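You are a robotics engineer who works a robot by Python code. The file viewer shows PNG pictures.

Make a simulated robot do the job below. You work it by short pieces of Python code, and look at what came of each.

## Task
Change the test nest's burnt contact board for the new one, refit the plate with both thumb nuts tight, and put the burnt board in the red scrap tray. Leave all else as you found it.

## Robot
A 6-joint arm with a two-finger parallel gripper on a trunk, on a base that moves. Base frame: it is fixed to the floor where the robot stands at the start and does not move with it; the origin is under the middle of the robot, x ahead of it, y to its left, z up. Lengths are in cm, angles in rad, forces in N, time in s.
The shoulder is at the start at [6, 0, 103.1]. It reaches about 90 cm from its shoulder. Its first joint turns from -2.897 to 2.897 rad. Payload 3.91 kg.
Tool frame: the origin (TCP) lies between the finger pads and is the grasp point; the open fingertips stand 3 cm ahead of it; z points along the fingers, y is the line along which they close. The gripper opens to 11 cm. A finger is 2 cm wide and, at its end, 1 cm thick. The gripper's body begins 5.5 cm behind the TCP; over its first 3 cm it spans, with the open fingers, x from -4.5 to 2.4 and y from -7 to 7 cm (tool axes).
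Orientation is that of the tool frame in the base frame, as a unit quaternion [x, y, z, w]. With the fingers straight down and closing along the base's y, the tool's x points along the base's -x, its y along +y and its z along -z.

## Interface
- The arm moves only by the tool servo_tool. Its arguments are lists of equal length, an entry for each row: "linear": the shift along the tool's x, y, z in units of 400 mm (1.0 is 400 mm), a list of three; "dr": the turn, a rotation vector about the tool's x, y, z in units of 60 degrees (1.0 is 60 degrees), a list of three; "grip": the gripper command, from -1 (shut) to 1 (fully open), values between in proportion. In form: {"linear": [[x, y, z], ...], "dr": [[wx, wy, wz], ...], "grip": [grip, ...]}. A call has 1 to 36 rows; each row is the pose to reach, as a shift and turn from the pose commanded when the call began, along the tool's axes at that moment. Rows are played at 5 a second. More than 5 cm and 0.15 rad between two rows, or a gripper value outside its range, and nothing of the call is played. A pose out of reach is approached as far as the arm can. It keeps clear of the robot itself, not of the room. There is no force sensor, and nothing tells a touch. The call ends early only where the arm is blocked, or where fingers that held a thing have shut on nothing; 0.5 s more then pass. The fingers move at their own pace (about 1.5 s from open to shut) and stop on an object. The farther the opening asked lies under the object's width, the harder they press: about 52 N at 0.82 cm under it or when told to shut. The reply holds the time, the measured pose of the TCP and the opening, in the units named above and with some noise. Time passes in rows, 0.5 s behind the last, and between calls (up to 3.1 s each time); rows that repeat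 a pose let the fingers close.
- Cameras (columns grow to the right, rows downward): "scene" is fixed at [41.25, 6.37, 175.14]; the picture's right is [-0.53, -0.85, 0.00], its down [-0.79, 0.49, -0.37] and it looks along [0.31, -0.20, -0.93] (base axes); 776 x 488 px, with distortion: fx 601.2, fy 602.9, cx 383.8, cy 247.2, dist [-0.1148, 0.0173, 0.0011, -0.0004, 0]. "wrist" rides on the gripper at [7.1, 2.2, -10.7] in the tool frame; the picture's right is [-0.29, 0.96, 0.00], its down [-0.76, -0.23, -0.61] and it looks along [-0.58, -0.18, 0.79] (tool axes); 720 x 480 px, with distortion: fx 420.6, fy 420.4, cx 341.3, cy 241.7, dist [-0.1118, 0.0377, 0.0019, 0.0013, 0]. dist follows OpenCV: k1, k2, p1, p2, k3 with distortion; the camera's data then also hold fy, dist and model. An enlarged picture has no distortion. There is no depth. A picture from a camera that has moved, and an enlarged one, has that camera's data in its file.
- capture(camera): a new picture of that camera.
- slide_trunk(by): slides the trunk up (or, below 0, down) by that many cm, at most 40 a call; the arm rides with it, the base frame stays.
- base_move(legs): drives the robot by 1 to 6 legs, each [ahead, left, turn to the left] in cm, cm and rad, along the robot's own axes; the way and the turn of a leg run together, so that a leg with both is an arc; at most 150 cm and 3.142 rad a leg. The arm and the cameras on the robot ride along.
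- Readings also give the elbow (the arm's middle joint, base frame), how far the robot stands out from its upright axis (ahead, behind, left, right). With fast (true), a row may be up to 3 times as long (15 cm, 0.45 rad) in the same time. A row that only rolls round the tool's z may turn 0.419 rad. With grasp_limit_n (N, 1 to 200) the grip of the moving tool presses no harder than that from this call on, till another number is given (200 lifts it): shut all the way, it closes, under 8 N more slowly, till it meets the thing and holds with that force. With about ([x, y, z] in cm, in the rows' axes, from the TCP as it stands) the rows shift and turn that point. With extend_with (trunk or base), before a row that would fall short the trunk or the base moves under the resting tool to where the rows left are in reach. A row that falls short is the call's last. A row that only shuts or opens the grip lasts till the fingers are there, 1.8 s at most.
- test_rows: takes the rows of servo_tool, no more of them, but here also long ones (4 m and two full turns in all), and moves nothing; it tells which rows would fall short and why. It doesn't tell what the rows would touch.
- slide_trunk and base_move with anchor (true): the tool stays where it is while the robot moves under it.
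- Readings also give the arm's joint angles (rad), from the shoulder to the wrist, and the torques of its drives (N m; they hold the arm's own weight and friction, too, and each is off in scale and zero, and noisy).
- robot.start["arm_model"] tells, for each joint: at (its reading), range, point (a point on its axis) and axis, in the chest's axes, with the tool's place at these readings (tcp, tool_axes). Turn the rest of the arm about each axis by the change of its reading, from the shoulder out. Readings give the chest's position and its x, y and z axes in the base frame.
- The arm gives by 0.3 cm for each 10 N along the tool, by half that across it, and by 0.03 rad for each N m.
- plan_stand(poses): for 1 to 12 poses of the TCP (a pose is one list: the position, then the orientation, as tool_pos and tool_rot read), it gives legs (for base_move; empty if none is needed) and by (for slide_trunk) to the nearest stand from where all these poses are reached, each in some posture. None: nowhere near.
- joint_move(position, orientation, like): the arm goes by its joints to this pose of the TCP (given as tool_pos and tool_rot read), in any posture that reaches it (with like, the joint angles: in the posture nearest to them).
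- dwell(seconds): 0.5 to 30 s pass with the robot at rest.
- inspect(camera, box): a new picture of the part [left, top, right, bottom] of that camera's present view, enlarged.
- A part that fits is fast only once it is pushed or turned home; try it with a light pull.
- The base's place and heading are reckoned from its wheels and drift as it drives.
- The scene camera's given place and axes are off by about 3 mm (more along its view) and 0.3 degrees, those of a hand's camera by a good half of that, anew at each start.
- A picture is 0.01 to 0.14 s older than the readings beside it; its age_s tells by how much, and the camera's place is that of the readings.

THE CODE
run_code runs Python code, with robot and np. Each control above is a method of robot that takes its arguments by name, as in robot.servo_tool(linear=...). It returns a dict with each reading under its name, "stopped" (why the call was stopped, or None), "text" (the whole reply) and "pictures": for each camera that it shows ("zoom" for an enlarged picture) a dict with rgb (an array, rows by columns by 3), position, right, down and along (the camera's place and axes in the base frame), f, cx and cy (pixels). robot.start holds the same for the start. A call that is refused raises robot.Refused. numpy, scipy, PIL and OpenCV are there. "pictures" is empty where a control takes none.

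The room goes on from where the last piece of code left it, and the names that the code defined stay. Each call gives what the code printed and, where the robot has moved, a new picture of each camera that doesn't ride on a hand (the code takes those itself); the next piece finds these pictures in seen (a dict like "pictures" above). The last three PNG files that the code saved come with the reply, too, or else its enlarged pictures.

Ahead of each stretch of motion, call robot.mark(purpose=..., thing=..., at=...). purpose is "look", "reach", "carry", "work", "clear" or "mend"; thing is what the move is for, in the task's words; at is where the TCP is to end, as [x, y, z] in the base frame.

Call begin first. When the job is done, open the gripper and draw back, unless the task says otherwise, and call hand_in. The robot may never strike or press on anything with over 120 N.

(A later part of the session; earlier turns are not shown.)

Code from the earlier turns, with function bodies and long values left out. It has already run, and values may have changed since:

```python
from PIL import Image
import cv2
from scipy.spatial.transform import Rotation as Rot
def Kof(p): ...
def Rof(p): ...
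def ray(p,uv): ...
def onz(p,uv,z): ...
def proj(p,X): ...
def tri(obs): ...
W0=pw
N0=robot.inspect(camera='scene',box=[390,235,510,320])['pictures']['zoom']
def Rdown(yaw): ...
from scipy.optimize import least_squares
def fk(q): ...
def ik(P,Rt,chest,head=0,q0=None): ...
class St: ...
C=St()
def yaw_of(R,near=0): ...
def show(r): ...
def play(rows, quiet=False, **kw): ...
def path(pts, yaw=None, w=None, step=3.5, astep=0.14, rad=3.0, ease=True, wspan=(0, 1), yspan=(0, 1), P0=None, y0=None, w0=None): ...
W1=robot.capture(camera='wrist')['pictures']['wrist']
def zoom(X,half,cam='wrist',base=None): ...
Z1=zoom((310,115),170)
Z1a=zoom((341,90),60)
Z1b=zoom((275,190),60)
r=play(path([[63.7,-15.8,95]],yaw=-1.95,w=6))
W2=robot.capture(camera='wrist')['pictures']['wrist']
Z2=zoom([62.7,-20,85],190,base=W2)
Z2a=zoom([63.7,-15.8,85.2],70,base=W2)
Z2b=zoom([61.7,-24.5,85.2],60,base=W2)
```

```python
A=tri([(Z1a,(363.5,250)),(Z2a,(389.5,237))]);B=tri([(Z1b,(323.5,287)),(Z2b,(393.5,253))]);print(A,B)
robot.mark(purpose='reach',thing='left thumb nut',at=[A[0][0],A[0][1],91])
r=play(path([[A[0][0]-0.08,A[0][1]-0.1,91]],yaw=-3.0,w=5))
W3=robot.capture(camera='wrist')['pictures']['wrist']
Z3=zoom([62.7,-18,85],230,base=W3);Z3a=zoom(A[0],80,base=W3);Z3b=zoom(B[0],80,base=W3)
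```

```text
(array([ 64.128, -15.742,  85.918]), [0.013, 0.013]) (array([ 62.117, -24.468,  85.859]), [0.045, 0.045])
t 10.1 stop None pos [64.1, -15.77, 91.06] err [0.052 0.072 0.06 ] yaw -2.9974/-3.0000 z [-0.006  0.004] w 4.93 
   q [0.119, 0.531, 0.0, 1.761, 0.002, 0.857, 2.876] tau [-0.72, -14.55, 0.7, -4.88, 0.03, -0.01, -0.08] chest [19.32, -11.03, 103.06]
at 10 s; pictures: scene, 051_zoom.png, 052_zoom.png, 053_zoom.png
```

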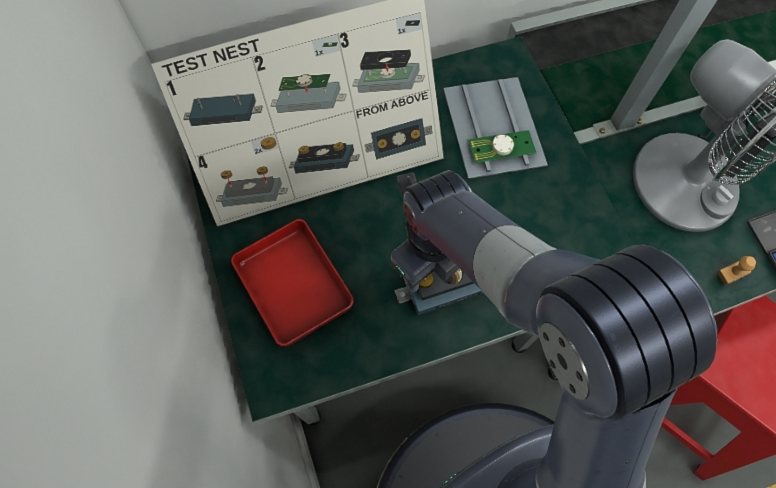

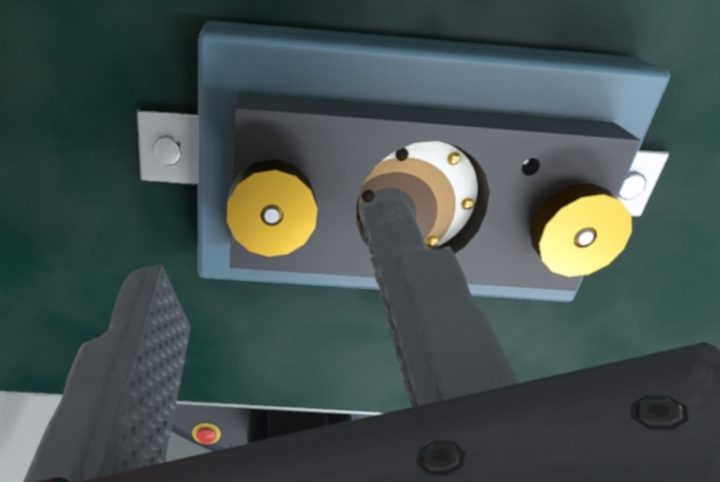

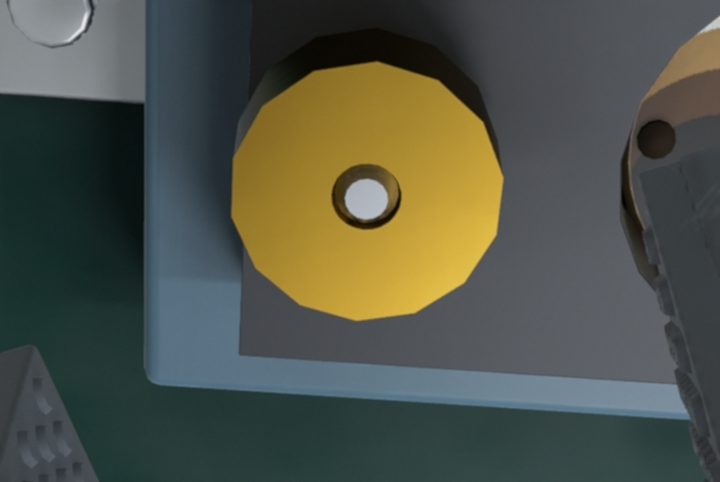

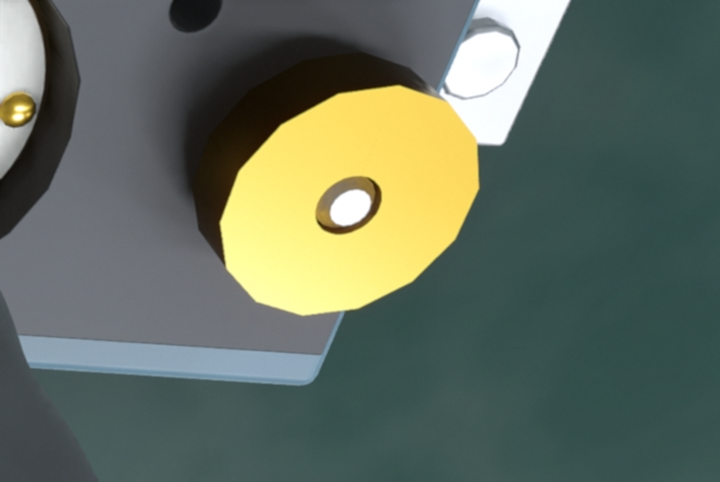

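```python
OBS=[]  # (view id, picture, name, uv)
def add(v,p,**kw):
    for n,uv in kw.items(): OBS.append((v,p,n,uv))
add(1,Z1a,A=(363.5,250),pBL=(608,251),d1=(83,401),d2=(217,411));add(1,Z1b,B=(323.5,287),pBR=(463,389),key=(511.5,191.5),g1=(597,33),g2=(465.5,23))
add(1,Z1,tBL=(538,58),tFL=(481,12),d3=(400,300),g3=(307,293))
add(2,Z2a,A=(389.5,237),pFL=(126,190),d2=(496,411),d3=(631,421));add(2,Z2b,B=(393.5,253),pFR=(204,332))
add(2,Z2,pBL=(372,29),key=(440.5,289),d1=(317.5,223.5),g1=(413,231),g2=(383.5,266),g3=(337,262))
add(3,Z3a,A=(366,199),pFL=(240,354),d2=(656,139));add(3,Z3b,B=(350,207),pFR=(321,354),g2=(16,109))
add(3,Z3,pBL=(235,109),pBR=(640,140),key=(531,166.5),tBL=(137,111),tFL=(140,180),d3=(402,154),g1=(454,158),g3=(433,241))
CAL=np.zeros(6)
def corr(p,cal=None,dv=None):
    cal=CAL if cal is None else cal
    R=Rof(p);U,_,Vt=np.linalg.svd(R);R=U@Vt;o=np.array(p['position'],float)
    o=o+R@cal[:3];R=R@Rot.from_rotvec(cal[3:6]).as_matrix()
    if dv is not None:
        Rv=Rot.from_rotvec(dv[3:]).as_matrix();tp=p['tp'];o=tp+Rv@(o-tp)+dv[:3];R=Rv@R
    q=dict(p);q['position']=o;q['right'],q['down'],q['along']=R.T;return q
def pin(p,X):
    Xc=(np.atleast_2d(X)-p['position'])@Rof(p);return np.c_[p['f']*Xc[:,0]/Xc[:,2]+p['cx'],p.get('fy',p['f'])*Xc[:,1]/Xc[:,2]+p['cy']]
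def bundle(extra=None,sp=0.03,sr=0.0015,verbose=True):
    names=sorted({o[2] for o in OBS});views=sorted({o[0] for o in OBS})
    names=[n for n in names if len({o[0] for o in OBS if o[2]==n})>1]
    X0=[tri([(o[1],o[3]) for o in OBS if o[2]==n])[0] for n in names]
    x0=np.r_[np.zeros(6),np.zeros(6*len(views)),np.ravel(X0)]
    def un(x): return x[:6],dict(zip(views,x[6:6+6*len(views)].reshape(-1,6))),dict(zip(names,x[6+6*len(views):].reshape(-1,3)))
    def f(x):
        cal,dv,X=un(x);res=[cal[:3]/0.17,cal[3:]/0.003];cache={}
        for v in views: res+= [dv[v][:3]/sp,dv[v][3:]/sr]
        for v,p,n,uv in OBS:
            if n not in X: continue
            if id(p) not in cache: cache[id(p)]=corr(p,cal,dv[v])
            res.append((pin(cache[id(p)],X[n])[0]-uv)/1.0)
        if extra: res.append(np.array(extra(X)))
        return np.concatenate(res)
    r=least_squares(f,x0);cal,dv,X=un(r.x);sd=np.sqrt(np.diag(np.linalg.inv(r.jac.T@r.jac)));sc,_,sX=un(sd)
    if verbose:
        print('chi2',2*r.cost,'dof',len(r.fun)-len(x0));print('cal',cal[:3],cal[3:]*1000,'+-',sc[:3],sc[3:]*1000)
        for v in views: print(v,dv[v][:3],dv[v][3:]*1000)
        for n in names: print(n,X[n],sX[n])
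    return cal,dv,X
def ex(X):
    zs=[X[n][2] for n in('pBL','pBR','pFL','pFR','key')]
    return [(z-np.mean(zs))/0.01 for z in zs]+[(X['A'][2]-X['B'][2])/0.003]
CAL,DV,X=bundle(ex)
print(np.linalg.norm(X['A']-X['B']),np.linalg.norm(X['pBL']-X['pBR']),np.linalg.norm(X['pBL']-X['pFL']))
F1=zoom((275,190),50,base=W3);F2=zoom((425,150),50,base=W3)
```

```text
chi2 30.394457646573162 dof 39
cal [ 0.085 -0.131 -0.093] [0.545 0.654 0.229] +- [0.05  0.121 0.143] [2.222 2.319 2.652]
1 [-0.035 -0.036  0.004] [-1.013  1.129 -0.416]
2 [ 0.085  0.029 -0.007] [ 0.37  -1.971  1.282]
3 [-0.05   0.007  0.004] [-0.06   1.008 -0.865]
A [ 64.219 -15.902  84.904] [0.029 0.028 0.219]
B [ 62.135 -24.98   84.904] [0.043 0.072 0.219]
d1 [ 62.001 -19.348  82.897] [0.037 0.061 0.252]
d2 [ 63.526 -18.888  82.87 ] [0.033 0.037 0.228]
d3 [ 64.705 -19.966  82.896] [0.036 0.051 0.24 ]
g1 [ 64.339 -21.541  82.861] [0.037 0.056 0.235]
g2 [ 62.806 -22.002  82.864] [0.039 0.054 0.229]
g3 [ 61.621 -20.947  82.828] [0.048 0.057 0.239]
key [ 63.991 -23.652  83.52 ] [0.04  0.063 0.226]
pBL [ 66.921 -15.297  83.523] [0.035 0.031 0.226]
pBR [ 64.318 -26.7    83.521] [0.047 0.083 0.226]
pFL [ 62.035 -14.168  83.52 ] [0.038 0.032 0.225]
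pFR [ 59.398 -25.597  83.52 ] [0.057 0.079 0.226]
tBL [ 66.397 -11.651  79.862] [0.043 0.045 0.25 ]
tFL [ 64.113 -11.127  80.002] [0.043 0.046 0.246]
9.313766874130879 11.696358769287508 5.0153188515238165
at 10 s; pictures: 055_zoom.png, 056_zoom.png
```

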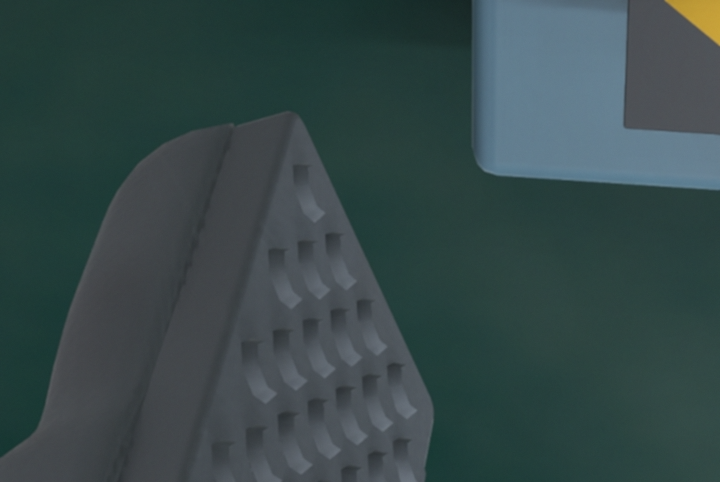

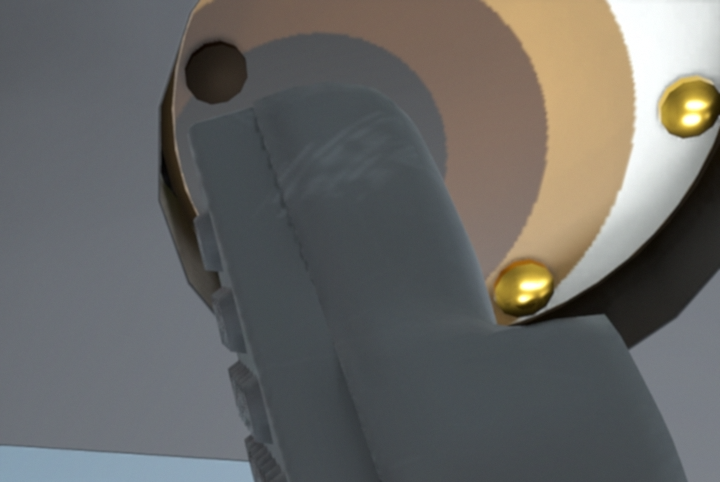

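```python
def tool2base(p,Xt): return p['tp']+Rot.from_quat(p['tq']).apply(Xt)
def base2tool(p,Xb): return Rot.from_quat(p['tq']).inv().apply(np.array(Xb)-p['tp'])
def ontool(p,uv,ax,val,cal=None):
    o,v=ray(corr(p,cal),uv);o=base2tool(p,o);v=Rot.from_quat(p['tq']).inv().apply(v);return o+v*(val-o[ax])/v[ax]
def ex(X):
    zs=[X[n][2] for n in('pBL','pBR','pFL','pFR','key')]
    sp=9.1816-0.1019*(X['A'][2]-85)
    return [(z-np.mean(zs))/0.01 for z in zs]+[(X['A'][2]-X['B'][2])/0.003,(np.linalg.norm(X['A']-X['B'])-sp)/0.05]
CAL,DV,X=bundle(ex)
print(np.linalg.norm(X['A']-X['B']),np.linalg.norm(X['pBL']-X['pBR']),np.linalg.norm(X['pBL']-X['pFL']))
for cal in (np.zeros(6),CAL):
    print([ontool(F1,(296,110),2,3,cal),ontool(F1,(436,408),2,3,cal),ontool(F2,(188,123),2,3,cal)])
c3=corr(Z3a,CAL,DV[3])
for z in (84.9,85.1,85.3):
    V=np.array([onz(c3,uv,z) for uv in [(377,61),(358,321),(503,177),(231,217),(318,70),(416,313),(484,121),(256,269)]]);print(z,V.mean(0),np.linalg.norm(V-V.mean(0),axis=1))
```

```text
chi2 33.11891941204031 dof 40
cal [ 0.076 -0.111  0.005] [1.596 0.928 0.457] +- [0.049 0.12  0.13 ] [2.134 2.313 2.649]
1 [-0.036 -0.038 -0.01 ] [-0.753  1.141 -0.296]
2 [ 0.088  0.03  -0.01 ] [ 0.389 -2.002  1.167]
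3 [-0.052  0.008  0.017] [-0.067  0.999 -0.869]
A [ 64.218 -15.899  84.983] [0.029 0.028 0.213]
B [ 62.15  -24.904  84.983] [0.042 0.055 0.213]
d1 [ 62.015 -19.322  82.977] [0.036 0.058 0.247]
d2 [ 63.531 -18.862  82.958] [0.033 0.033 0.221]
d3 [ 64.702 -19.931  82.988] [0.036 0.046 0.232]
g1 [ 64.337 -21.495  82.951] [0.037 0.048 0.228]
g2 [ 62.815 -21.952  82.952] [0.038 0.044 0.222]
g3 [ 61.639 -20.906  82.912] [0.047 0.052 0.232]
key [ 63.991 -23.591  83.604] [0.04  0.051 0.219]
pBL [ 66.903 -15.296  83.607] [0.033 0.031 0.219]
pBR [ 64.316 -26.616  83.605] [0.047 0.065 0.219]
pFL [ 62.051 -14.178  83.603] [0.037 0.031 0.219]
pFR [ 59.435 -25.518  83.604] [0.053 0.062 0.219]
tBL [ 66.381 -11.673  79.953] [0.042 0.043 0.244]
tFL [ 64.112 -11.152  80.087] [0.043 0.043 0.24 ]
9.239047147910572 11.61167567575478 4.978898100538007
[array([ 0.961, -2.522,  3.   ]), array([-0.95 , -2.508,  3.   ]), array([0.981, 2.518, 3.   ])]
[array([ 1.074, -2.374,  3.   ]), array([-0.824, -2.359,  3.   ]), array([1.092, 2.635, 3.   ])]
84.9 [ 64.204 -15.91   84.9  ] [1.317 1.317 1.301 1.325 1.31  1.318 1.318 1.322]
85.1 [ 64.291 -15.923  85.1  ] [1.301 1.302 1.285 1.309 1.295 1.302 1.302 1.306]
85.3 [ 64.379 -15.936  85.3  ] [1.285 1.286 1.27  1.293 1.279 1.287 1.286 1.29 ]
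at 10 s; pictures: none, as the robot has not moved
```

```python
FING=[(F1,(296,110),(1,-1)),(F1,(436,408),(-1,-1)),(F2,(188,123),(1,1))]
def fres(cal):
    Q=np.array([ontool(p,uv,2,3,cal) for p,uv,s_ in FING])
    return np.array([((Q[0,0]+Q[2,0])/2+Q[1,0])/2/0.02,(Q[0,1]+Q[2,1])/2/0.015,(Q[2,1]-Q[0,1]-5.0)/0.08])
def bundle(extra=None,sp=0.03,sr=0.0015,verbose=True,O=None):
    O=OBS if O is None else O
    names=sorted({o[2] for o in O});views=sorted({o[0] for o in O})
    names=[n for n in names if len({o[0] for o in O if o[2]==n})>1]
    X0=[tri([(o[1],o[3]) for o in O if o[2]==n])[0] for n in names]
    x0=np.r_[np.zeros(8),np.zeros(6*len(views)),np.ravel(X0)]
    def un(x): return x[:8],dict(zip(views,x[8:8+6*len(views)].reshape(-1,6))),dict(zip(names,x[8+6*len(views):].reshape(-1,3)))
    def f(x):
        cal,dv,X=un(x);res=[cal[:3]/0.17,cal[3:6]/0.003,cal[6:]/0.01,fres(cal)];cache={}
        for v in views: res+= [dv[v][:3]/sp,dv[v][3:]/sr]
        for v,p,n,uv in O:
            if n not in X: continue
            if id(p) not in cache: cache[id(p)]=corr(p,cal,dv[v])
            res.append((pin(cache[id(p)],X[n])[0]-uv)/1.0)
        if extra: res.append(np.array(extra(X,cal[6:])))
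        return np.concatenate(res)
    r=least_squares(f,x0);cal,dv,X=un(r.x);sd=np.sqrt(np.diag(np.linalg.inv(r.jac.T@r.jac)));sc,_,sX=un(sd)
    if verbose:
        print('chi2',2*r.cost,'dof',len(r.fun)-len(x0));print('cal',cal[:3],cal[3:]*1000,'+-',sc[:3],sc[3:]*1000)
        for v in views: print(v,dv[v][:3],dv[v][3:]*1000)
        for n in names: print(n,X[n],sX[n])
    return cal,dv,X
def ex(X,tl):
    h=lambda n:X[n][2]-tl@X[n][:2]
    zs=[h(n) for n in('pBL','pBR','pFL','pFR','key')]
    sp=9.1816-0.1019*(X['A'][2]-85)
    return [(z-np.mean(zs))/0.01 for z in zs]+[(h('A')-h('B'))/0.003,(np.linalg.norm(X['A']-X['B'])-sp)/0.05]
CAL,DV,X=bundle(ex,sp=0.05,sr=0.002)
print(np.linalg.norm(X['A']-X['B']),np.linalg.norm(X['pBL']-X['pBR']),np.linalg.norm(X['pBL']-X['pFL']))
print(base2tool(Z3a,X['A']-DV[3][:3]))
for p in (Z1,Z2,Z3): print(base2tool(p,p['position']),Rot.from_quat(p['tq']).inv().apply(p['along']))
```

```text
chi2 23.87293432592305 dof 43
cal [-0.015  0.046 -0.068] [ 1.822  1.74   0.84   5.99  -1.572] +- [0.038 0.042 0.093] [2.405 2.378 2.687 7.309 4.611]
1 [-0.033  0.003 -0.035] [ 0.624  0.506 -0.079]
2 [ 0.124  0.034 -0.005] [ 0.21  -1.489  0.898]
3 [-0.091 -0.037  0.038] [-0.475  0.886 -0.81 ]
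A [ 64.177 -15.871  85.295] [0.04  0.038 0.105]
B [ 62.124 -24.806  85.297] [0.052 0.062 0.111]
d1 [ 61.991 -19.269  83.303] [0.047 0.065 0.165]
d2 [ 63.495 -18.811  83.286] [0.044 0.044 0.12 ]
d3 [ 64.659 -19.871  83.319] [0.046 0.054 0.137]
g1 [ 64.296 -21.422  83.283] [0.047 0.056 0.132]
g2 [ 62.786 -21.877  83.282] [0.049 0.054 0.123]
g3 [ 61.618 -20.84   83.241] [0.056 0.059 0.142]
key [ 63.952 -23.499  83.936] [0.049 0.06  0.122]
pBL [ 66.841 -15.272  83.943] [0.042 0.041 0.119]
pBR [ 64.275 -26.493  83.943] [0.055 0.073 0.126]
pFL [ 62.022 -14.163  83.909] [0.048 0.039 0.119]
pFR [ 59.421 -25.425  83.912] [0.064 0.07  0.127]
tBL [ 66.324 -11.678  80.296] [0.05  0.05  0.161]
tFL [ 64.072 -11.161  80.423] [0.052 0.049 0.159]
9.167801804225599 11.509851504584763 4.944781754309003
[0.19  0.113 5.802]
[  7.107   2.023 -10.708] [-0.582 -0.175  0.794]
[  6.943   1.994 -10.699] [-0.582 -0.177  0.794]
[  7.099   2.144 -10.64 ] [-0.584 -0.173  0.793]
at 10 s; pictures: none, as the robot has not moved
```

```python
MO=np.array([7.1,2.17,-10.68])
Ms=[Rot.from_quat(p['tq']).inv()*Rot.from_matrix(Rof(p)) for p in (Z1,Z2,Z3)]+[Rdown(0).inv()*Rot.from_matrix(Rof(W0))]
MR=Rot.concatenate(Ms).mean();print(MR.as_matrix().T,[ (MR.inv()*m).as_rotvec()*1000 for m in Ms])
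def cmdpic(p):
    q=dict(p);R=Rdown(p['cy_']);q['position']=p['cp']+R.apply(MO);q['right'],q['down'],q['along']=(R*MR).as_matrix().T;q['mp']=p['tp'];q['mq']=p['tq'];q['tp']=p['cp'];q['tq']=R.as_quat();return q
cc={}
O2=[(v,cc.setdefault(id(p),cmdpic(p)),n,uv) for v,p,n,uv in OBS]
FING0=FING;FING=[(cmdpic(p),uv,s_) for p,uv,s_ in FING0]
cal2,dv2,X2=bundle(ex,sp=0.05,sr=0.002,O=O2)
for P,y,r in C.log:
    p,R,_=fk(r['joint angles']);print(p+np.array(r['chest position'])-P,np.array(r['tool_pos'])-P,R[:2,2],yaw_of(Rot.from_matrix(R),y)-y)
```

```text
[[-0.29   0.957 -0.001]
 [-0.76  -0.231 -0.608]
 [-0.582 -0.175  0.794]] [array([-0.472,  0.299,  0.679]), array([-0.422, -1.798, -1.117]), array([-1.194,  3.335,  1.079]), array([ 2.088, -1.837, -0.641])]
chi2 14.30837568297403 dof 43
cal [ 0.002  0.009 -0.039] [-0.682  1.785  1.218  6.11  -1.479] +- [0.038 0.042 0.093] [2.405 2.378 2.688 7.297 4.614]
1 [-0.006 -0.022 -0.027] [ 0.618 -0.465 -0.781]
2 [0.    0.042 0.043] [-0.101  0.524  0.738]
3 [ 0.005 -0.02  -0.014] [-0.493  0.247  0.06 ]
A [ 64.281 -15.927  85.22 ] [0.039 0.038 0.105]
B [ 62.208 -24.835  85.221] [0.052 0.062 0.11 ]
d1 [ 62.103 -19.318  83.22 ] [0.047 0.065 0.164]
d2 [ 63.604 -18.862  83.221] [0.043 0.044 0.119]
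d3 [ 64.759 -19.923  83.257] [0.045 0.055 0.136]
g1 [ 64.395 -21.469  83.224] [0.046 0.057 0.131]
g2 [ 62.888 -21.917  83.218] [0.048 0.054 0.123]
g3 [ 61.728 -20.879  83.17 ] [0.055 0.059 0.141]
key [ 64.043 -23.536  83.879] [0.049 0.06  0.121]
pBL [ 66.942 -15.34   83.887] [0.041 0.041 0.118]
pBR [ 64.357 -26.529  83.886] [0.055 0.073 0.126]
pFL [ 62.158 -14.224  83.854] [0.047 0.039 0.119]
pFR [ 59.534 -25.432  83.855] [0.063 0.07  0.127]
tBL [ 66.461 -11.763  80.25 ] [0.049 0.049 0.161]
tFL [ 64.217 -11.242  80.37 ] [0.051 0.049 0.158]
[-0.074  0.111  0.109] [0.14 0.1  0.14] [-0.001  0.002] 0.0037774781105773814
[0.01  0.334 0.233] [0.08 0.1  0.19] [-0.003  0.002] 0.004397839186410568
[-0.066  0.241  0.049] [0.052 0.072 0.06 ] [-0.007  0.002] 0.003779058474009389
at 10 s; pictures: none, as the robot has not moved
```

```python
CAL=cal2[:6].copy()
_zoom=zoom
def wcap():
    p=robot.capture(camera='wrist')['pictures']['wrist']
    p['tp']=np.array(C.r['tool_pos']);p['tq']=np.array(C.r['tool_rot']);p['cp']=C.P.copy();p['cy_']=C.yaw;return cmdpic(p)
def zoom(X,half):
    b=wcap();return cmdpic(_zoom(X,half,base=b))
C.R=Rot.from_rotvec([0.002,0.005,0])*C.R; print(C.R.as_matrix()[:,2])
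SA=np.array([64.25,-15.915]);SB=np.array([62.18,-24.82]);ZP=83.87
robot.mark(purpose='reach',thing='left thumb nut',at=[*SA,87.1])
rows=path([[*SA,87.1]],w=3.8,step=1.3)
r=play(rows)
G0=zoom((345,170),110)
```

```text
[-0.005  0.002 -1.   ]
t 11.5 stop None pos [64.37, -15.93, 87.18] err [ 0.12  -0.015  0.08 ] yaw -2.9954/-3.0000 z [0.004 0.004] w 3.74 
   q [0.122, 0.618, 0.0, 1.782, 0.007, 0.738, 2.868] tau [-0.57, -15.45, 0.7, -4.17, 0.03, 0.04, -0.02] chest [19.33, -11.03, 103.06]
at 12 s; pictures: scene, 059_zoom.png
```

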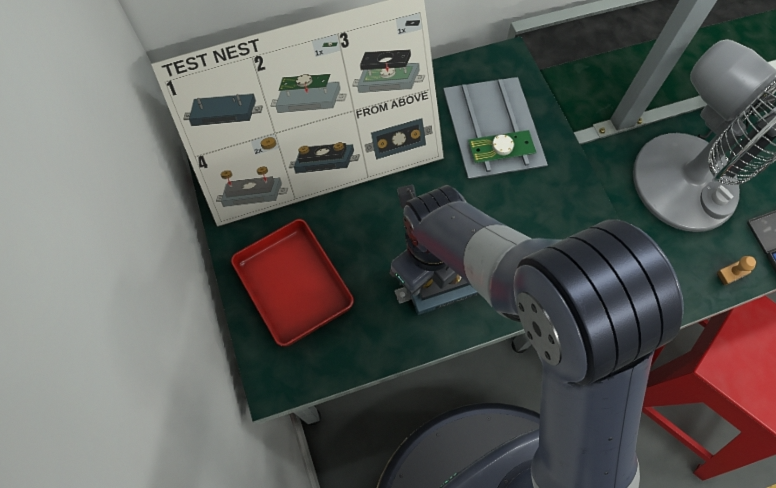

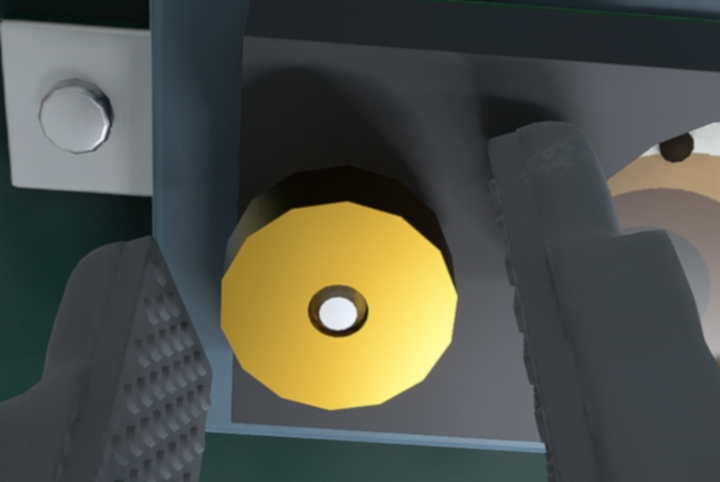

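```python
OBS=O2
add(4,G0,A=(338,313),pBL=(244,37),pFL=(232,422),tBL=(2,20),tFL=(12,187),d3=(676,145))
cal2,dv2,X2=bundle(ex,sp=0.04,sr=0.003)
CAL=cal2[:6].copy()
Rv=Rot.from_rotvec(dv2[4][3:])
for n in('A','pBL','pFL'): print(n,Rdown(C.yaw).inv().apply(Rv.inv().apply(X2[n]-C.P-dv2[4][:3])))
print([ontool(G0,uv,2,3) for uv in [(154,235),(212,372),(487,139)]])
```

```text
chi2 22.31623203236757 dof 55
cal [ 0.028  0.015 -0.079] [-0.472  0.37  -0.139  1.255  0.124] +- [0.038 0.041 0.087] [2.358 2.404 2.687 6.654 4.854]
1 [ 0.002 -0.016 -0.032] [ 1.178 -0.841 -0.825]
2 [-0.004  0.045  0.037] [-0.341  1.647  1.154]
3 [-0.009  0.003 -0.016] [-1.054  2.548  0.177]
4 [ 0.011 -0.032  0.01 ] [ 1.164 -3.061 -0.39 ]
A [ 64.268 -15.904  85.227] [0.034 0.027 0.078]
B [ 62.196 -24.825  85.223] [0.049 0.047 0.093]
d1 [ 62.086 -19.298  83.231] [0.042 0.057 0.147]
d2 [ 63.588 -18.841  83.228] [0.04  0.032 0.093]
d3 [ 64.745 -19.897  83.27 ] [0.042 0.037 0.102]
g1 [ 64.38  -21.451  83.227] [0.043 0.044 0.11 ]
g2 [ 62.872 -21.9    83.223] [0.045 0.04  0.1  ]
g3 [ 61.711 -20.861  83.18 ] [0.052 0.049 0.121]
key [ 64.03  -23.522  83.881] [0.047 0.045 0.099]
pBL [ 66.931 -15.317  83.887] [0.037 0.03  0.087]
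pBR [ 64.345 -26.52   83.882] [0.054 0.057 0.106]
pFL [ 62.141 -14.197  83.881] [0.041 0.03  0.088]
pFR [ 59.524 -25.413  83.875] [0.06  0.056 0.108]
tBL [ 66.426 -11.75   80.241] [0.044 0.042 0.116]
tFL [ 64.188 -11.22   80.388] [0.046 0.041 0.111]
A [ 0.007 -0.04   1.883]
pBL [ 2.722 -0.245  3.232]
pFL [-1.863 -2.028  3.225]
[array([ 0.964, -1.933,  3.   ]), array([-0.958, -1.949,  3.   ]), array([0.988, 1.935, 3.   ])]
at 12 s; pictures: none, as the robot has not moved
```

```python
def grip(w,n=1,**kw): return play([(C.P,C.yaw,w)]*n,**kw)
def roll(y,dz=0,w=None,st=0.41,P0=None,y0=None):
    P0=C.P if P0 is None else P0;y0=C.yaw if y0 is None else y0
    n=int(np.ceil(abs(y-y0)/st));w=C.w if w is None else w
    return [(P0+np.array([0,0,dz*i/n]),y0+(y-y0)*i/n,w) for i in range(1,n+1)]
robot.mark(purpose='work',thing='left thumb nut',at=[*SA,87.2])
r=grip(0)
G1=zoom((345,170),110)
try:
    r=play(roll(2.7,dz=0.12))
except robot.Refused as e:
    print('refused',e); r=play(roll(2.7))
G2=zoom((345,170),110)
```

```text
t 12.1 stop None pos [64.42, -15.88, 87.23] err [0.17  0.035 0.13 ] yaw -2.9934/-3.0000 z [0.004 0.004] w 2.3 
   q [0.12, 0.618, 0.0, 1.78, 0.007, 0.742, 2.869] tau [0.74, -14.34, 0.75, -4.38, -0.23, -0.11, 0.05] chest [19.32, -11.02, 103.06]
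t 15.3 stop None pos [64.3, -15.72, 87.27] err [0.05  0.195 0.05 ] yaw 2.7021/2.7000 z [ 0.003 -0.003] w 2.29 
   q [0.117, 0.614, 0.0, 1.782, -0.002, 0.74, -2.819] tau [-2.02, -15.43, 0.72, -3.92, 0.37, 0.2, -0.04] chest [19.32, -11.06, 103.07]
at 15 s; pictures: scene, 063_zoom.png, 066_zoom.png
```

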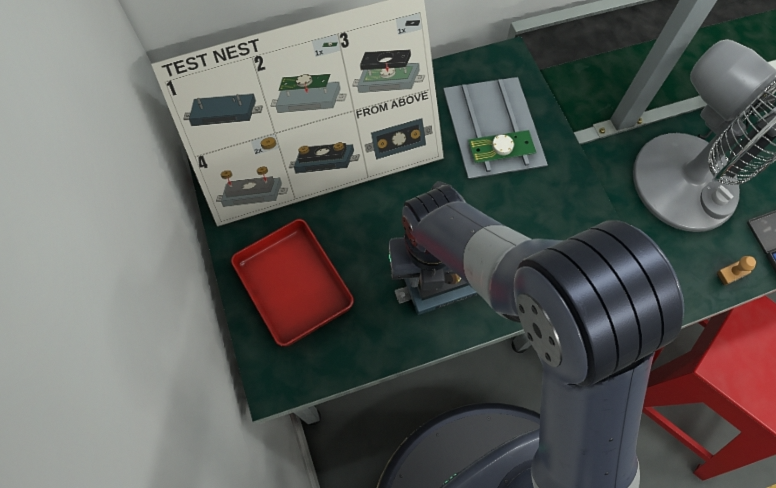

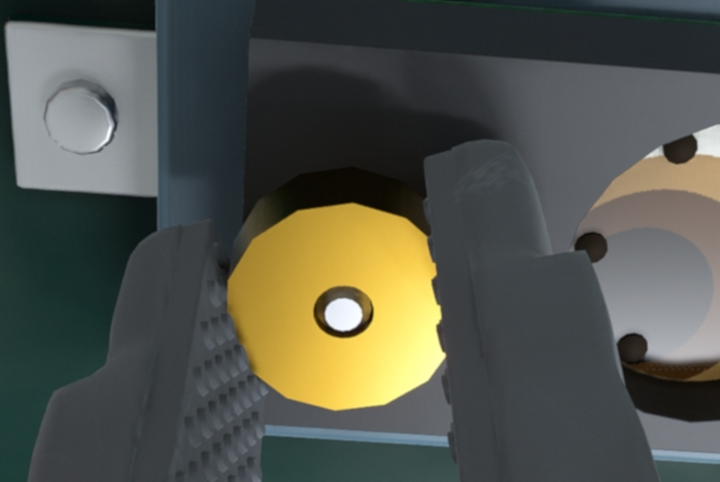

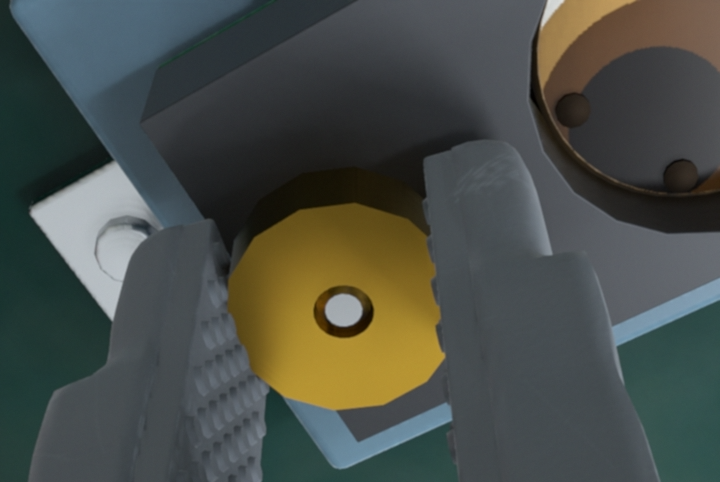

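```python
Y0,Y1=-3.0,2.72
def unscrew(S,h,bias=0.1,zg=87.1):
    P=np.array([*S,zg+h])
    rows=[(C.P,C.yaw,3.6)]+roll(Y0,dz=P[2]-C.P[2],w=3.6)+[(P,Y0,0)]+roll(Y1,dz=0.091+bias,w=0,P0=P,y0=Y0)
    return play(rows)
def match(ref,p,uv,hw=22,sr=70):
    g=lambda q:cv2.GaussianBlur(cv2.cvtColor(q['rgb'],cv2.COLOR_RGB2GRAY).astype(np.float32),(0,0),1)
    a=cv2.copyMakeBorder(g(ref),200,200,200,200,cv2.BORDER_REPLICATE);b=cv2.copyMakeBorder(g(p),200,200,200,200,cv2.BORDER_REPLICATE)
    u,v=int(uv[0])+200,int(uv[1])+200
    m=cv2.matchTemplate(b[v-hw-sr:v+hw+sr+1,u-hw-sr:u+hw+sr+1],a[v-hw:v+hw+1,u-hw:u+hw+1],cv2.TM_CCOEFF_NORMED)
    j,i=np.unravel_index(m[1:-1,1:-1].argmax(),m[1:-1,1:-1].shape);j+=1;i+=1
    sub=lambda l,c,r_:0.5*(l-r_)/(l-2*c+r_)
    return np.array([uv[0]+i-sr+sub(*m[j,i-1:i+2]),uv[1]+j-sr+sub(*m[j-1:j+2,i])]),m[j,i]
def camshift(p,obs):
    # true tool place minus commanded, from known points
    def f(d): 
        q=corr(p,CAL,np.r_[d,0,0,0]);return np.r_[np.concatenate([pin(q,Xp)[0]-uv for Xp,uv in obs])]
    r=least_squares(f,np.zeros(3));return r.x,np.abs(r.fun).max()
hA=0.091;GS=[G2]
for k in range(3):
    r=unscrew(SA,hA);hA+=0.091
    G=zoom((345,170),110);GS.append(G)
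    print(hA,[match(G2,G,uv)[0] for uv in [(141,123),(357,441),(29,211),(343,204)]])
    if r['stopped']:break
```

```text
t 22.6 stop None pos [64.4, -15.78, 87.33] err [ 0.15   0.135 -0.052] yaw 2.7225/2.7200 z [0.002 0.002] w 2.29 
   q [0.12, 0.613, 0.0, 1.778, 0.002, 0.747, -2.845] tau [0.38, -16.24, 0.64, -4.93, -0.32, -0.19, -0.02] chest [19.33, -11.02, 103.06]
0.182 [array([145.672, 113.797]), array([351.945, 434.584]), array([ 27.839, 199.655]), array([335.315, 203.115])]
t 29.8 stop None pos [64.37, -15.79, 87.4] err [ 0.12   0.125 -0.073] yaw 2.7244/2.7200 z [ 0. -0.] w 2.43 
   q [0.119, 0.609, 0.0, 1.782, 0.0, 0.747, -2.843] tau [-0.36, -16.82, 0.75, -4.14, -0.2, 0.56, -0.09] chest [19.37, -11.03, 103.06]
0.273 [array([145.053, 107.261]), array([350.817, 429.684]), array([ 26.605, 195.177]), array([341.875, 200.029])]
t 37.3 stop None pos [64.29, -15.77, 87.56] err [ 0.04   0.145 -0.004] yaw 2.7225/2.7200 z [-0.002 -0.002] w 2.44 
   q [0.117, 0.611, 0.0, 1.777, -0.002, 0.756, -2.841] tau [-0.94, -17.92, 0.65, -6.07, 0.22, -0.51, -0.1] chest [19.33, -11.05, 103.05]
0.364 [array([146.069, 106.468]), array([350.36 , 427.955]), array([ 27.069, 193.538]), array([324.337, 203.805])]
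at 37 s; pictures: scene, 070_zoom.png, 073_zoom.png, 076_zoom.png
```

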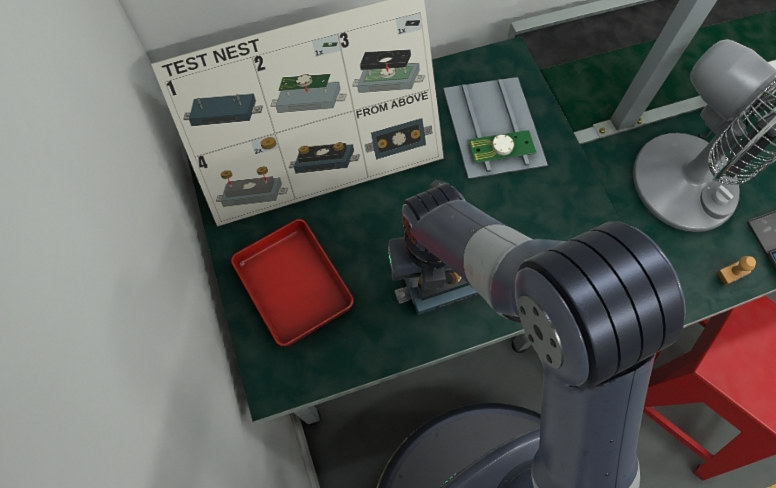

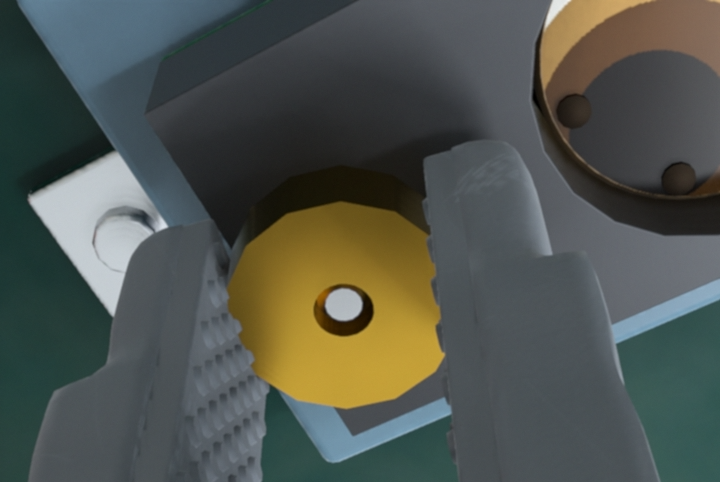

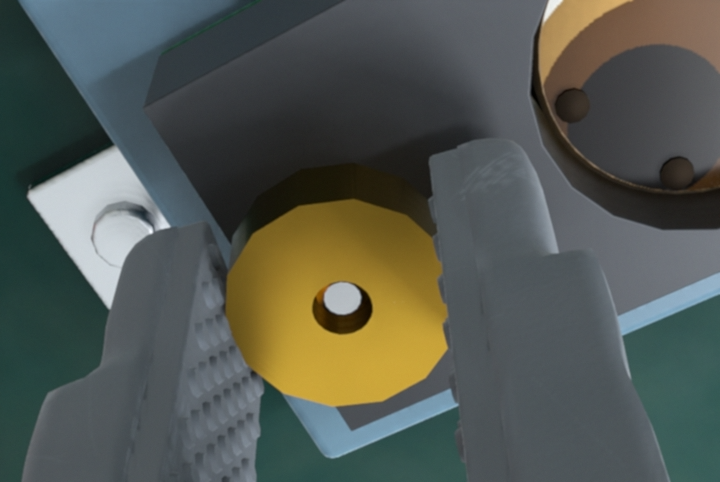

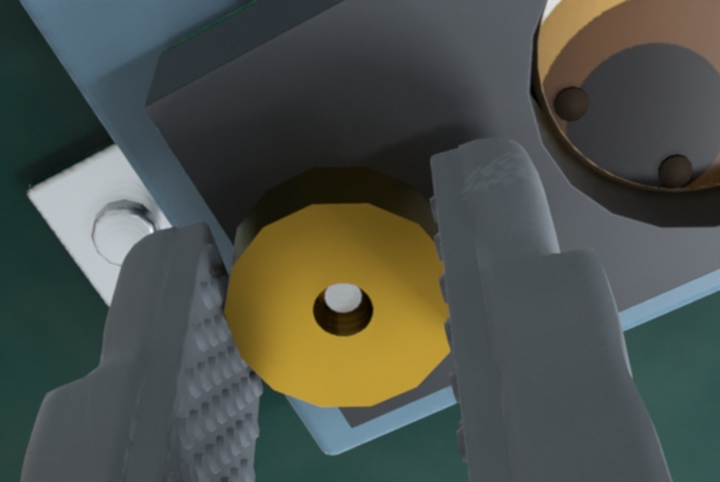

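```python
def nutc(p,seed=(343,250)):
    im=cv2.GaussianBlur(p['rgb'],(0,0),1.0).astype(float);yel=(im[...,0]+im[...,1])/2-im[...,2]*0.7
    v=np.median(yel[seed[1]-10:seed[1]+10,seed[0]-10:seed[0]+10])
    m=(yel>0.62*v).astype(np.uint8);n,lab=cv2.connectedComponents(m);m=(lab==lab[seed[1],seed[0]]).astype(np.uint8)
    cs,_=cv2.findContours(m,cv2.RETR_EXTERNAL,cv2.CHAIN_APPROX_NONE);c=max(cs,key=len)[:,0]
    c=c[c[:,0]<c[:,0].min()+188]
    e=cv2.fitEllipse(c.astype(np.float32));return np.array(e[0]),np.array(e[1])
def rise(ref,p,feats):
    return nutc(p)[0][1]-np.mean([match(ref,p,uv)[0][1] for uv in feats])
FA=[(146,113),(352,434),(574,111),(678,178)]
for G in GS[1:]: print(nutc(G),rise(GS[1],G,FA)/47)
last=rise(GS[1],GS[-1],FA)/47
for k in range(3):
    r=unscrew(SA,hA,bias=0.12);hA+=0.091
    G=zoom((345,170),110);GS.append(G);now=rise(GS[1],G,FA)/47
    print('h',hA,'rise',now-last,nutc(G));d=now-last;last=now
    if r['stopped'] or abs(d-0.09)>0.045:break
```

```text
(array([343.679, 305.196]), array([203.948, 224.829])) 2.046926375015322
(array([341.952, 303.168]), array([204.639, 230.318])) 2.1247342237211924
(array([342.411, 305.289]), array([203.999, 230.522])) 2.201989981326017
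t 44.7 stop None pos [64.36, -15.7, 87.8] err [0.11  0.215 0.125] yaw 2.7225/2.7200 z [-0.    -0.002] w 2.29 
   q [0.117, 0.606, 0.0, 1.777, -0.002, 0.759, -2.841] tau [-0.39, -15.93, 0.73, -4.95, 0.18, -0.24, 0.0] chest [19.32, -11.03, 103.06]
h 0.45499999999999996 rise 0.08281066209236343 (array([341.068, 300.273]), array([205.523, 227.339]))
t 52.2 stop None pos [64.3, -15.83, 87.85] err [0.05  0.085 0.084] yaw 2.7205/2.7200 z [-0.002  0.   ] w 2.43 
   q [0.119, 0.602, 0.0, 1.777, 0.0, 0.763, -2.843] tau [-0.48, -15.15, 0.7, -4.76, -0.08, -0.38, -0.07] chest [19.32, -11.03, 103.06]
h 0.5459999999999999 rise 0.24461582750874644 (array([339.321, 293.504]), array([205.679, 228.792]))
at 52 s; pictures: scene, 080_zoom.png, 083_zoom.png
```

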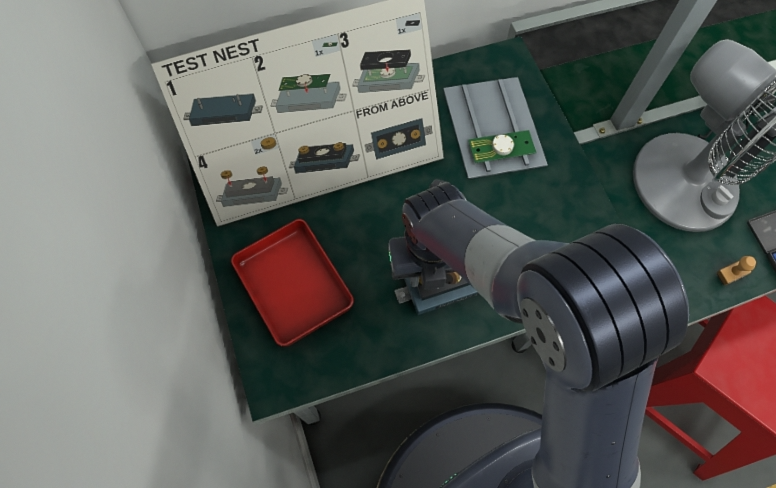

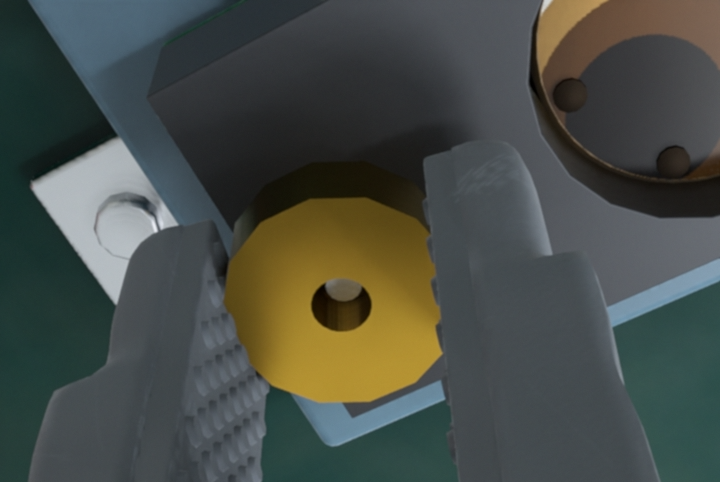

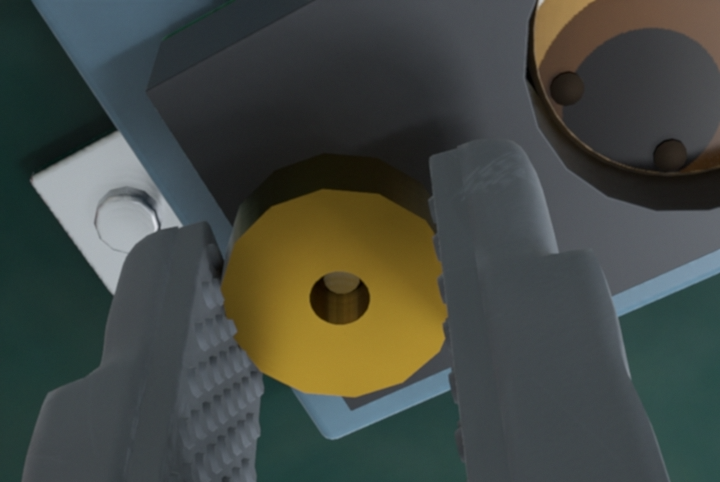

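```python
robot.mark(purpose='carry',thing='left thumb nut',at=[*SA,88.2])
r=play(path([C.P+[0,0,0.4]],step=0.25))
G=zoom((345,170),110);print(nutc(G))
```

```text
t 52.9 stop None pos [64.22, -15.78, 88.25] err [-0.03   0.135  0.084] yaw 2.7225/2.7200 z [-0.002  0.002] w 2.42 
   q [0.119, 0.593, 0.0, 1.775, 0.002, 0.775, -2.841] tau [-0.57, -15.54, 0.56, -4.96, -0.06, -0.11, -0.01] chest [19.32, -11.04, 103.06]
(array([339.502, 294.56 ]), array([205.322, 228.178]))
at 53 s; pictures: scene, 087_zoom.png
```

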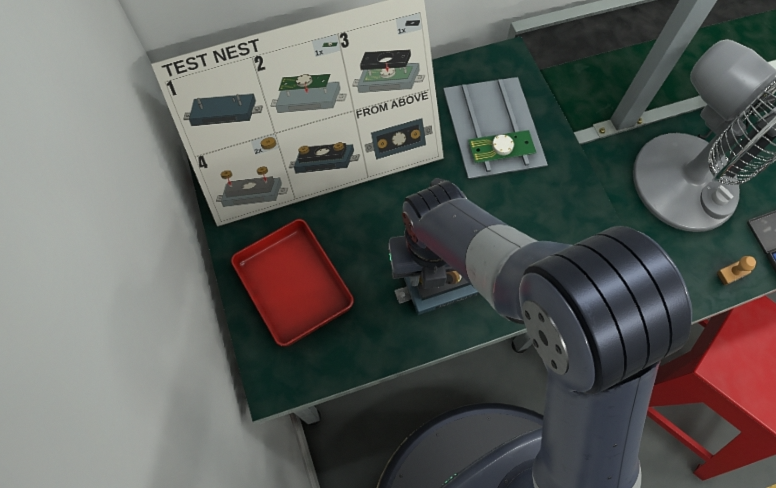

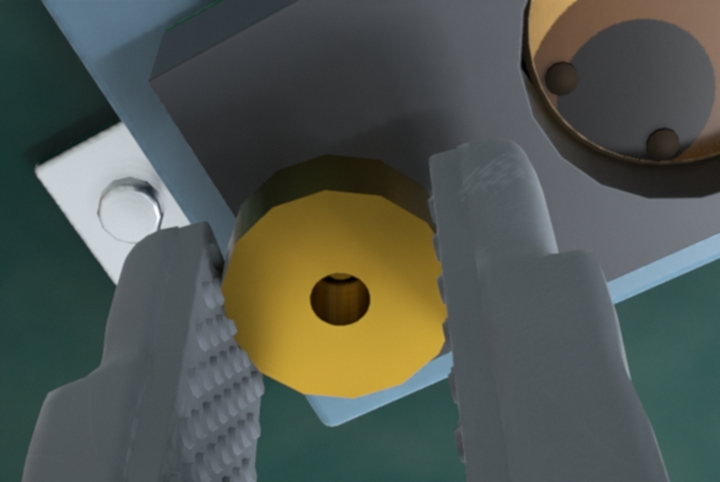

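```python
NC=(SA+SB)/2;U=(SA-SB)/np.linalg.norm(SA-SB);Nn=np.array([U[1],-U[0]]);print(NC,U,Nn)
PA=NC+5*U+8.5*Nn;PB=NC-2.5*U+8.5*Nn;print(PA,PB)
robot.mark(purpose='carry',thing='left thumb nut',at=[*PA,83.5])
rows=path([[*SA,91],[*PA,91],[*PA,84.2]],yaw=-0.2,step=2.5,astep=0.4,rad=2.0,yspan=(0.08,0.9))
rows+=[(np.array([*PA,z]),-0.2,0) for z in (83.75,83.5)]
r=play(rows)
G=zoom((345,150),160)
```

```text
[ 63.215 -20.367] [0.226 0.974] [ 0.974 -0.226]
[ 72.626 -17.422] [ 70.928 -24.727]
Traceback (most recent call last):
  File "code23", line 7, in <module>
    r=play(rows)
  File "code9", line 17, in play
    r=robot.servo_tool(linear=lin,dr=dr,grip=g,**kw)
Refused: row 3 steps farther than a row can; nothing moved
at 53 s; pictures: scene
```

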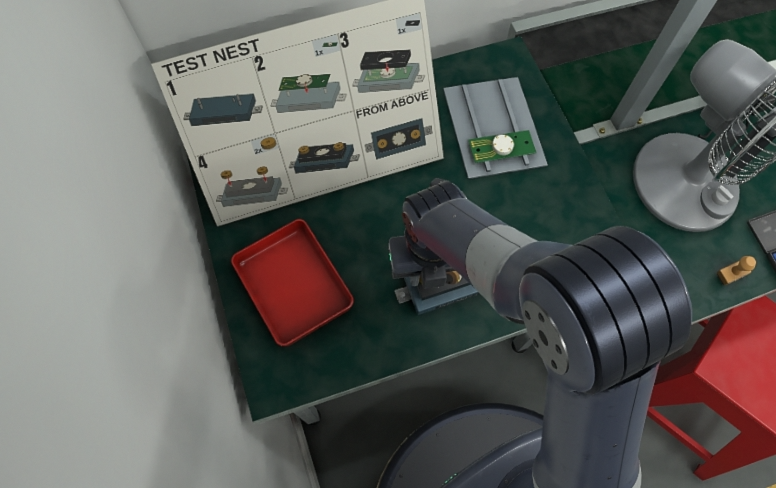

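```python
def path(pts,yaw=None,w=None,step=3.0,astep=0.145,rad=2.5,ease=True,wspan=(0,1),yspan=(0,1),P0=None,y0=None,w0=None):
    P0=C.P if P0 is None else np.array(P0,float); y0=C.yaw if y0 is None else y0; w0=C.w if w0 is None else w0
    yaw=y0 if yaw is None else yaw; w=w0 if w is None else w
    Q=[P0]+[np.array(p,float) for p in pts]; D=[Q[0]]
    for i in range(1,len(Q)-1):
        a,b,c=Q[i-1],Q[i],Q[i+1];la=np.linalg.norm(b-a);lc=np.linalg.norm(c-b)
        p0=b+(a-b)/la*min(rad,la/2);p1=b+(c-b)/lc*min(rad,lc/2)
        for t in np.linspace(0,1,12): D.append((1-t)**2*p0+2*t*(1-t)*b+t*t*p1)
    D.append(Q[-1]);D=np.array(D);sl=np.r_[0,np.cumsum(np.linalg.norm(np.diff(D,axis=0),axis=1)+1e-9)]
    for n in range(1,200):
        t=np.arange(n+1)/n; u=0.4*t+0.6*(0.5-0.5*np.cos(np.pi*t)) if ease else t
        PP=np.array([np.interp(u*sl[-1],sl,D[:,k]) for k in range(3)]).T
        Y=y0+(yaw-y0)*np.clip((t-yspan[0])/(yspan[1]-yspan[0]),0,1); Wd=w0+(w-w0)*np.clip((t-wspan[0])/(wspan[1]-wspan[0]),0,1)
        if np.linalg.norm(np.diff(PP,axis=0),axis=1).max()<=step and np.abs(np.diff(Y)).max()<=astep: break
    return [(PP[i],Y[i],Wd[i]) for i in range(1,n+1)]
robot.mark(purpose='carry',thing='left thumb nut',at=[*PA,83.5])
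rows=path([[*SA,91],[*PA,91],[*PA,83.5]],yaw=0.2,rad=1.5,yspan=(0.08,0.92));print(len(rows))
r=play(rows)
G=zoom((345,150),160);GA=G
```

```text
21
t 57.5 stop None pos [72.78, -17.11, 83.5] err [0.154 0.312 0.   ] yaw 0.2023/0.2000 z [ 0.004 -0.002] w 2.42 
   q [0.127, 0.845, 0.0, 1.485, 0.0, 0.805, -0.332] tau [-0.63, -19.95, 0.56, -4.47, 0.0, 0.0, -0.01] chest [19.35, -11.03, 103.06]
at 58 s; pictures: scene, 093_zoom.png
```

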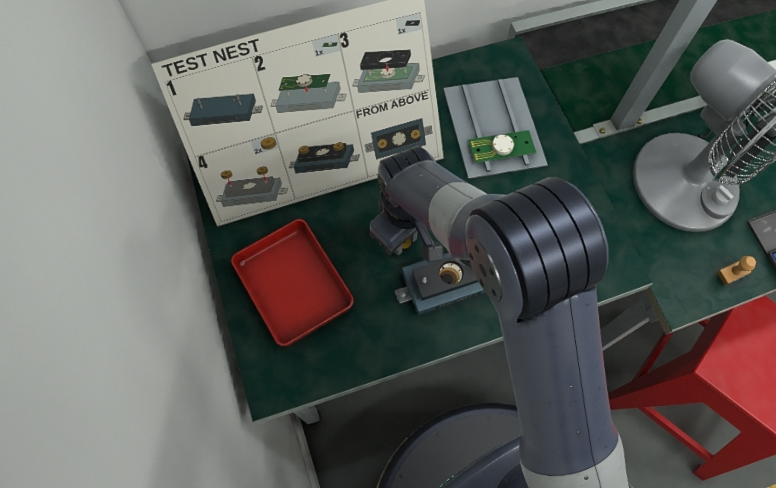

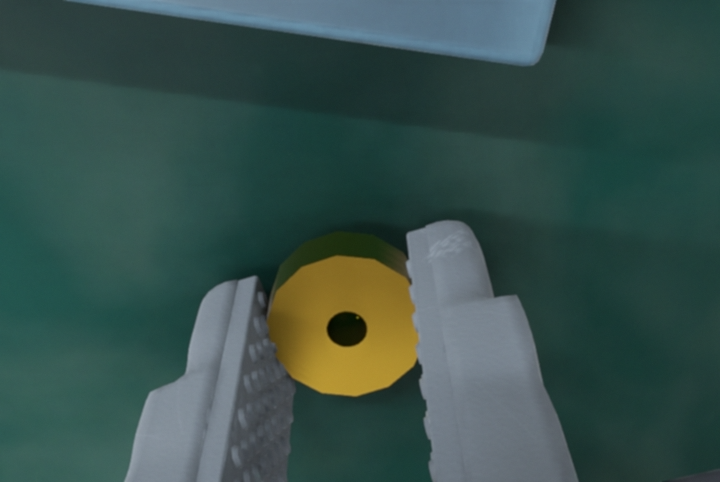

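```python
Ga=zoom((345,170),110)
robot.mark(purpose='clear',thing='left thumb nut',at=[*PA,83.5])
r=grip(3.8)
Gb=zoom((345,170),110);print(nutc(Ga),nutc(Gb));GA2=Gb
SB=np.array([62.19,-24.83])
robot.mark(purpose='reach',thing='right thumb nut',at=[*SB,87.1])
rows=path([[*PA,90.5],[*SB,90.5],[*SB,87.1]],yaw=-3.05,rad=1.5);print(len(rows))
r=play(rows)
GB0=zoom((345,170),110)
```

```text
t 58.1 stop None pos [72.74, -17.16, 83.51] err [0.114 0.262 0.01 ] yaw 0.2043/0.2000 z [ 0.004 -0.002] w 3.84 
   q [0.127, 0.845, 0.0, 1.485, 0.0, 0.805, -0.332] tau [-0.62, -19.6, 0.76, -4.36, 0.07, 0.06, -0.03] chest [19.35, -11.04, 103.06]
(array([340.011, 293.942]), array([207.529, 224.407])) (array([342.521, 284.837]), array([202.244, 230.361]))
23
t 63.2 stop None pos [62.39, -24.79, 87.24] err [0.2  0.04 0.14] yaw -3.0476/-3.0500 z [0.004 0.006] w 3.84 
   q [0.356, 0.621, 0.0, 1.773, 0.01, 0.747, 2.686] tau [-0.48, -15.62, 0.79, -4.45, 0.03, 0.07, -0.09] chest [19.32, -11.06, 103.06]
at 63 s; pictures: scene, 096_zoom.png, 099_zoom.png, 102_zoom.png
```

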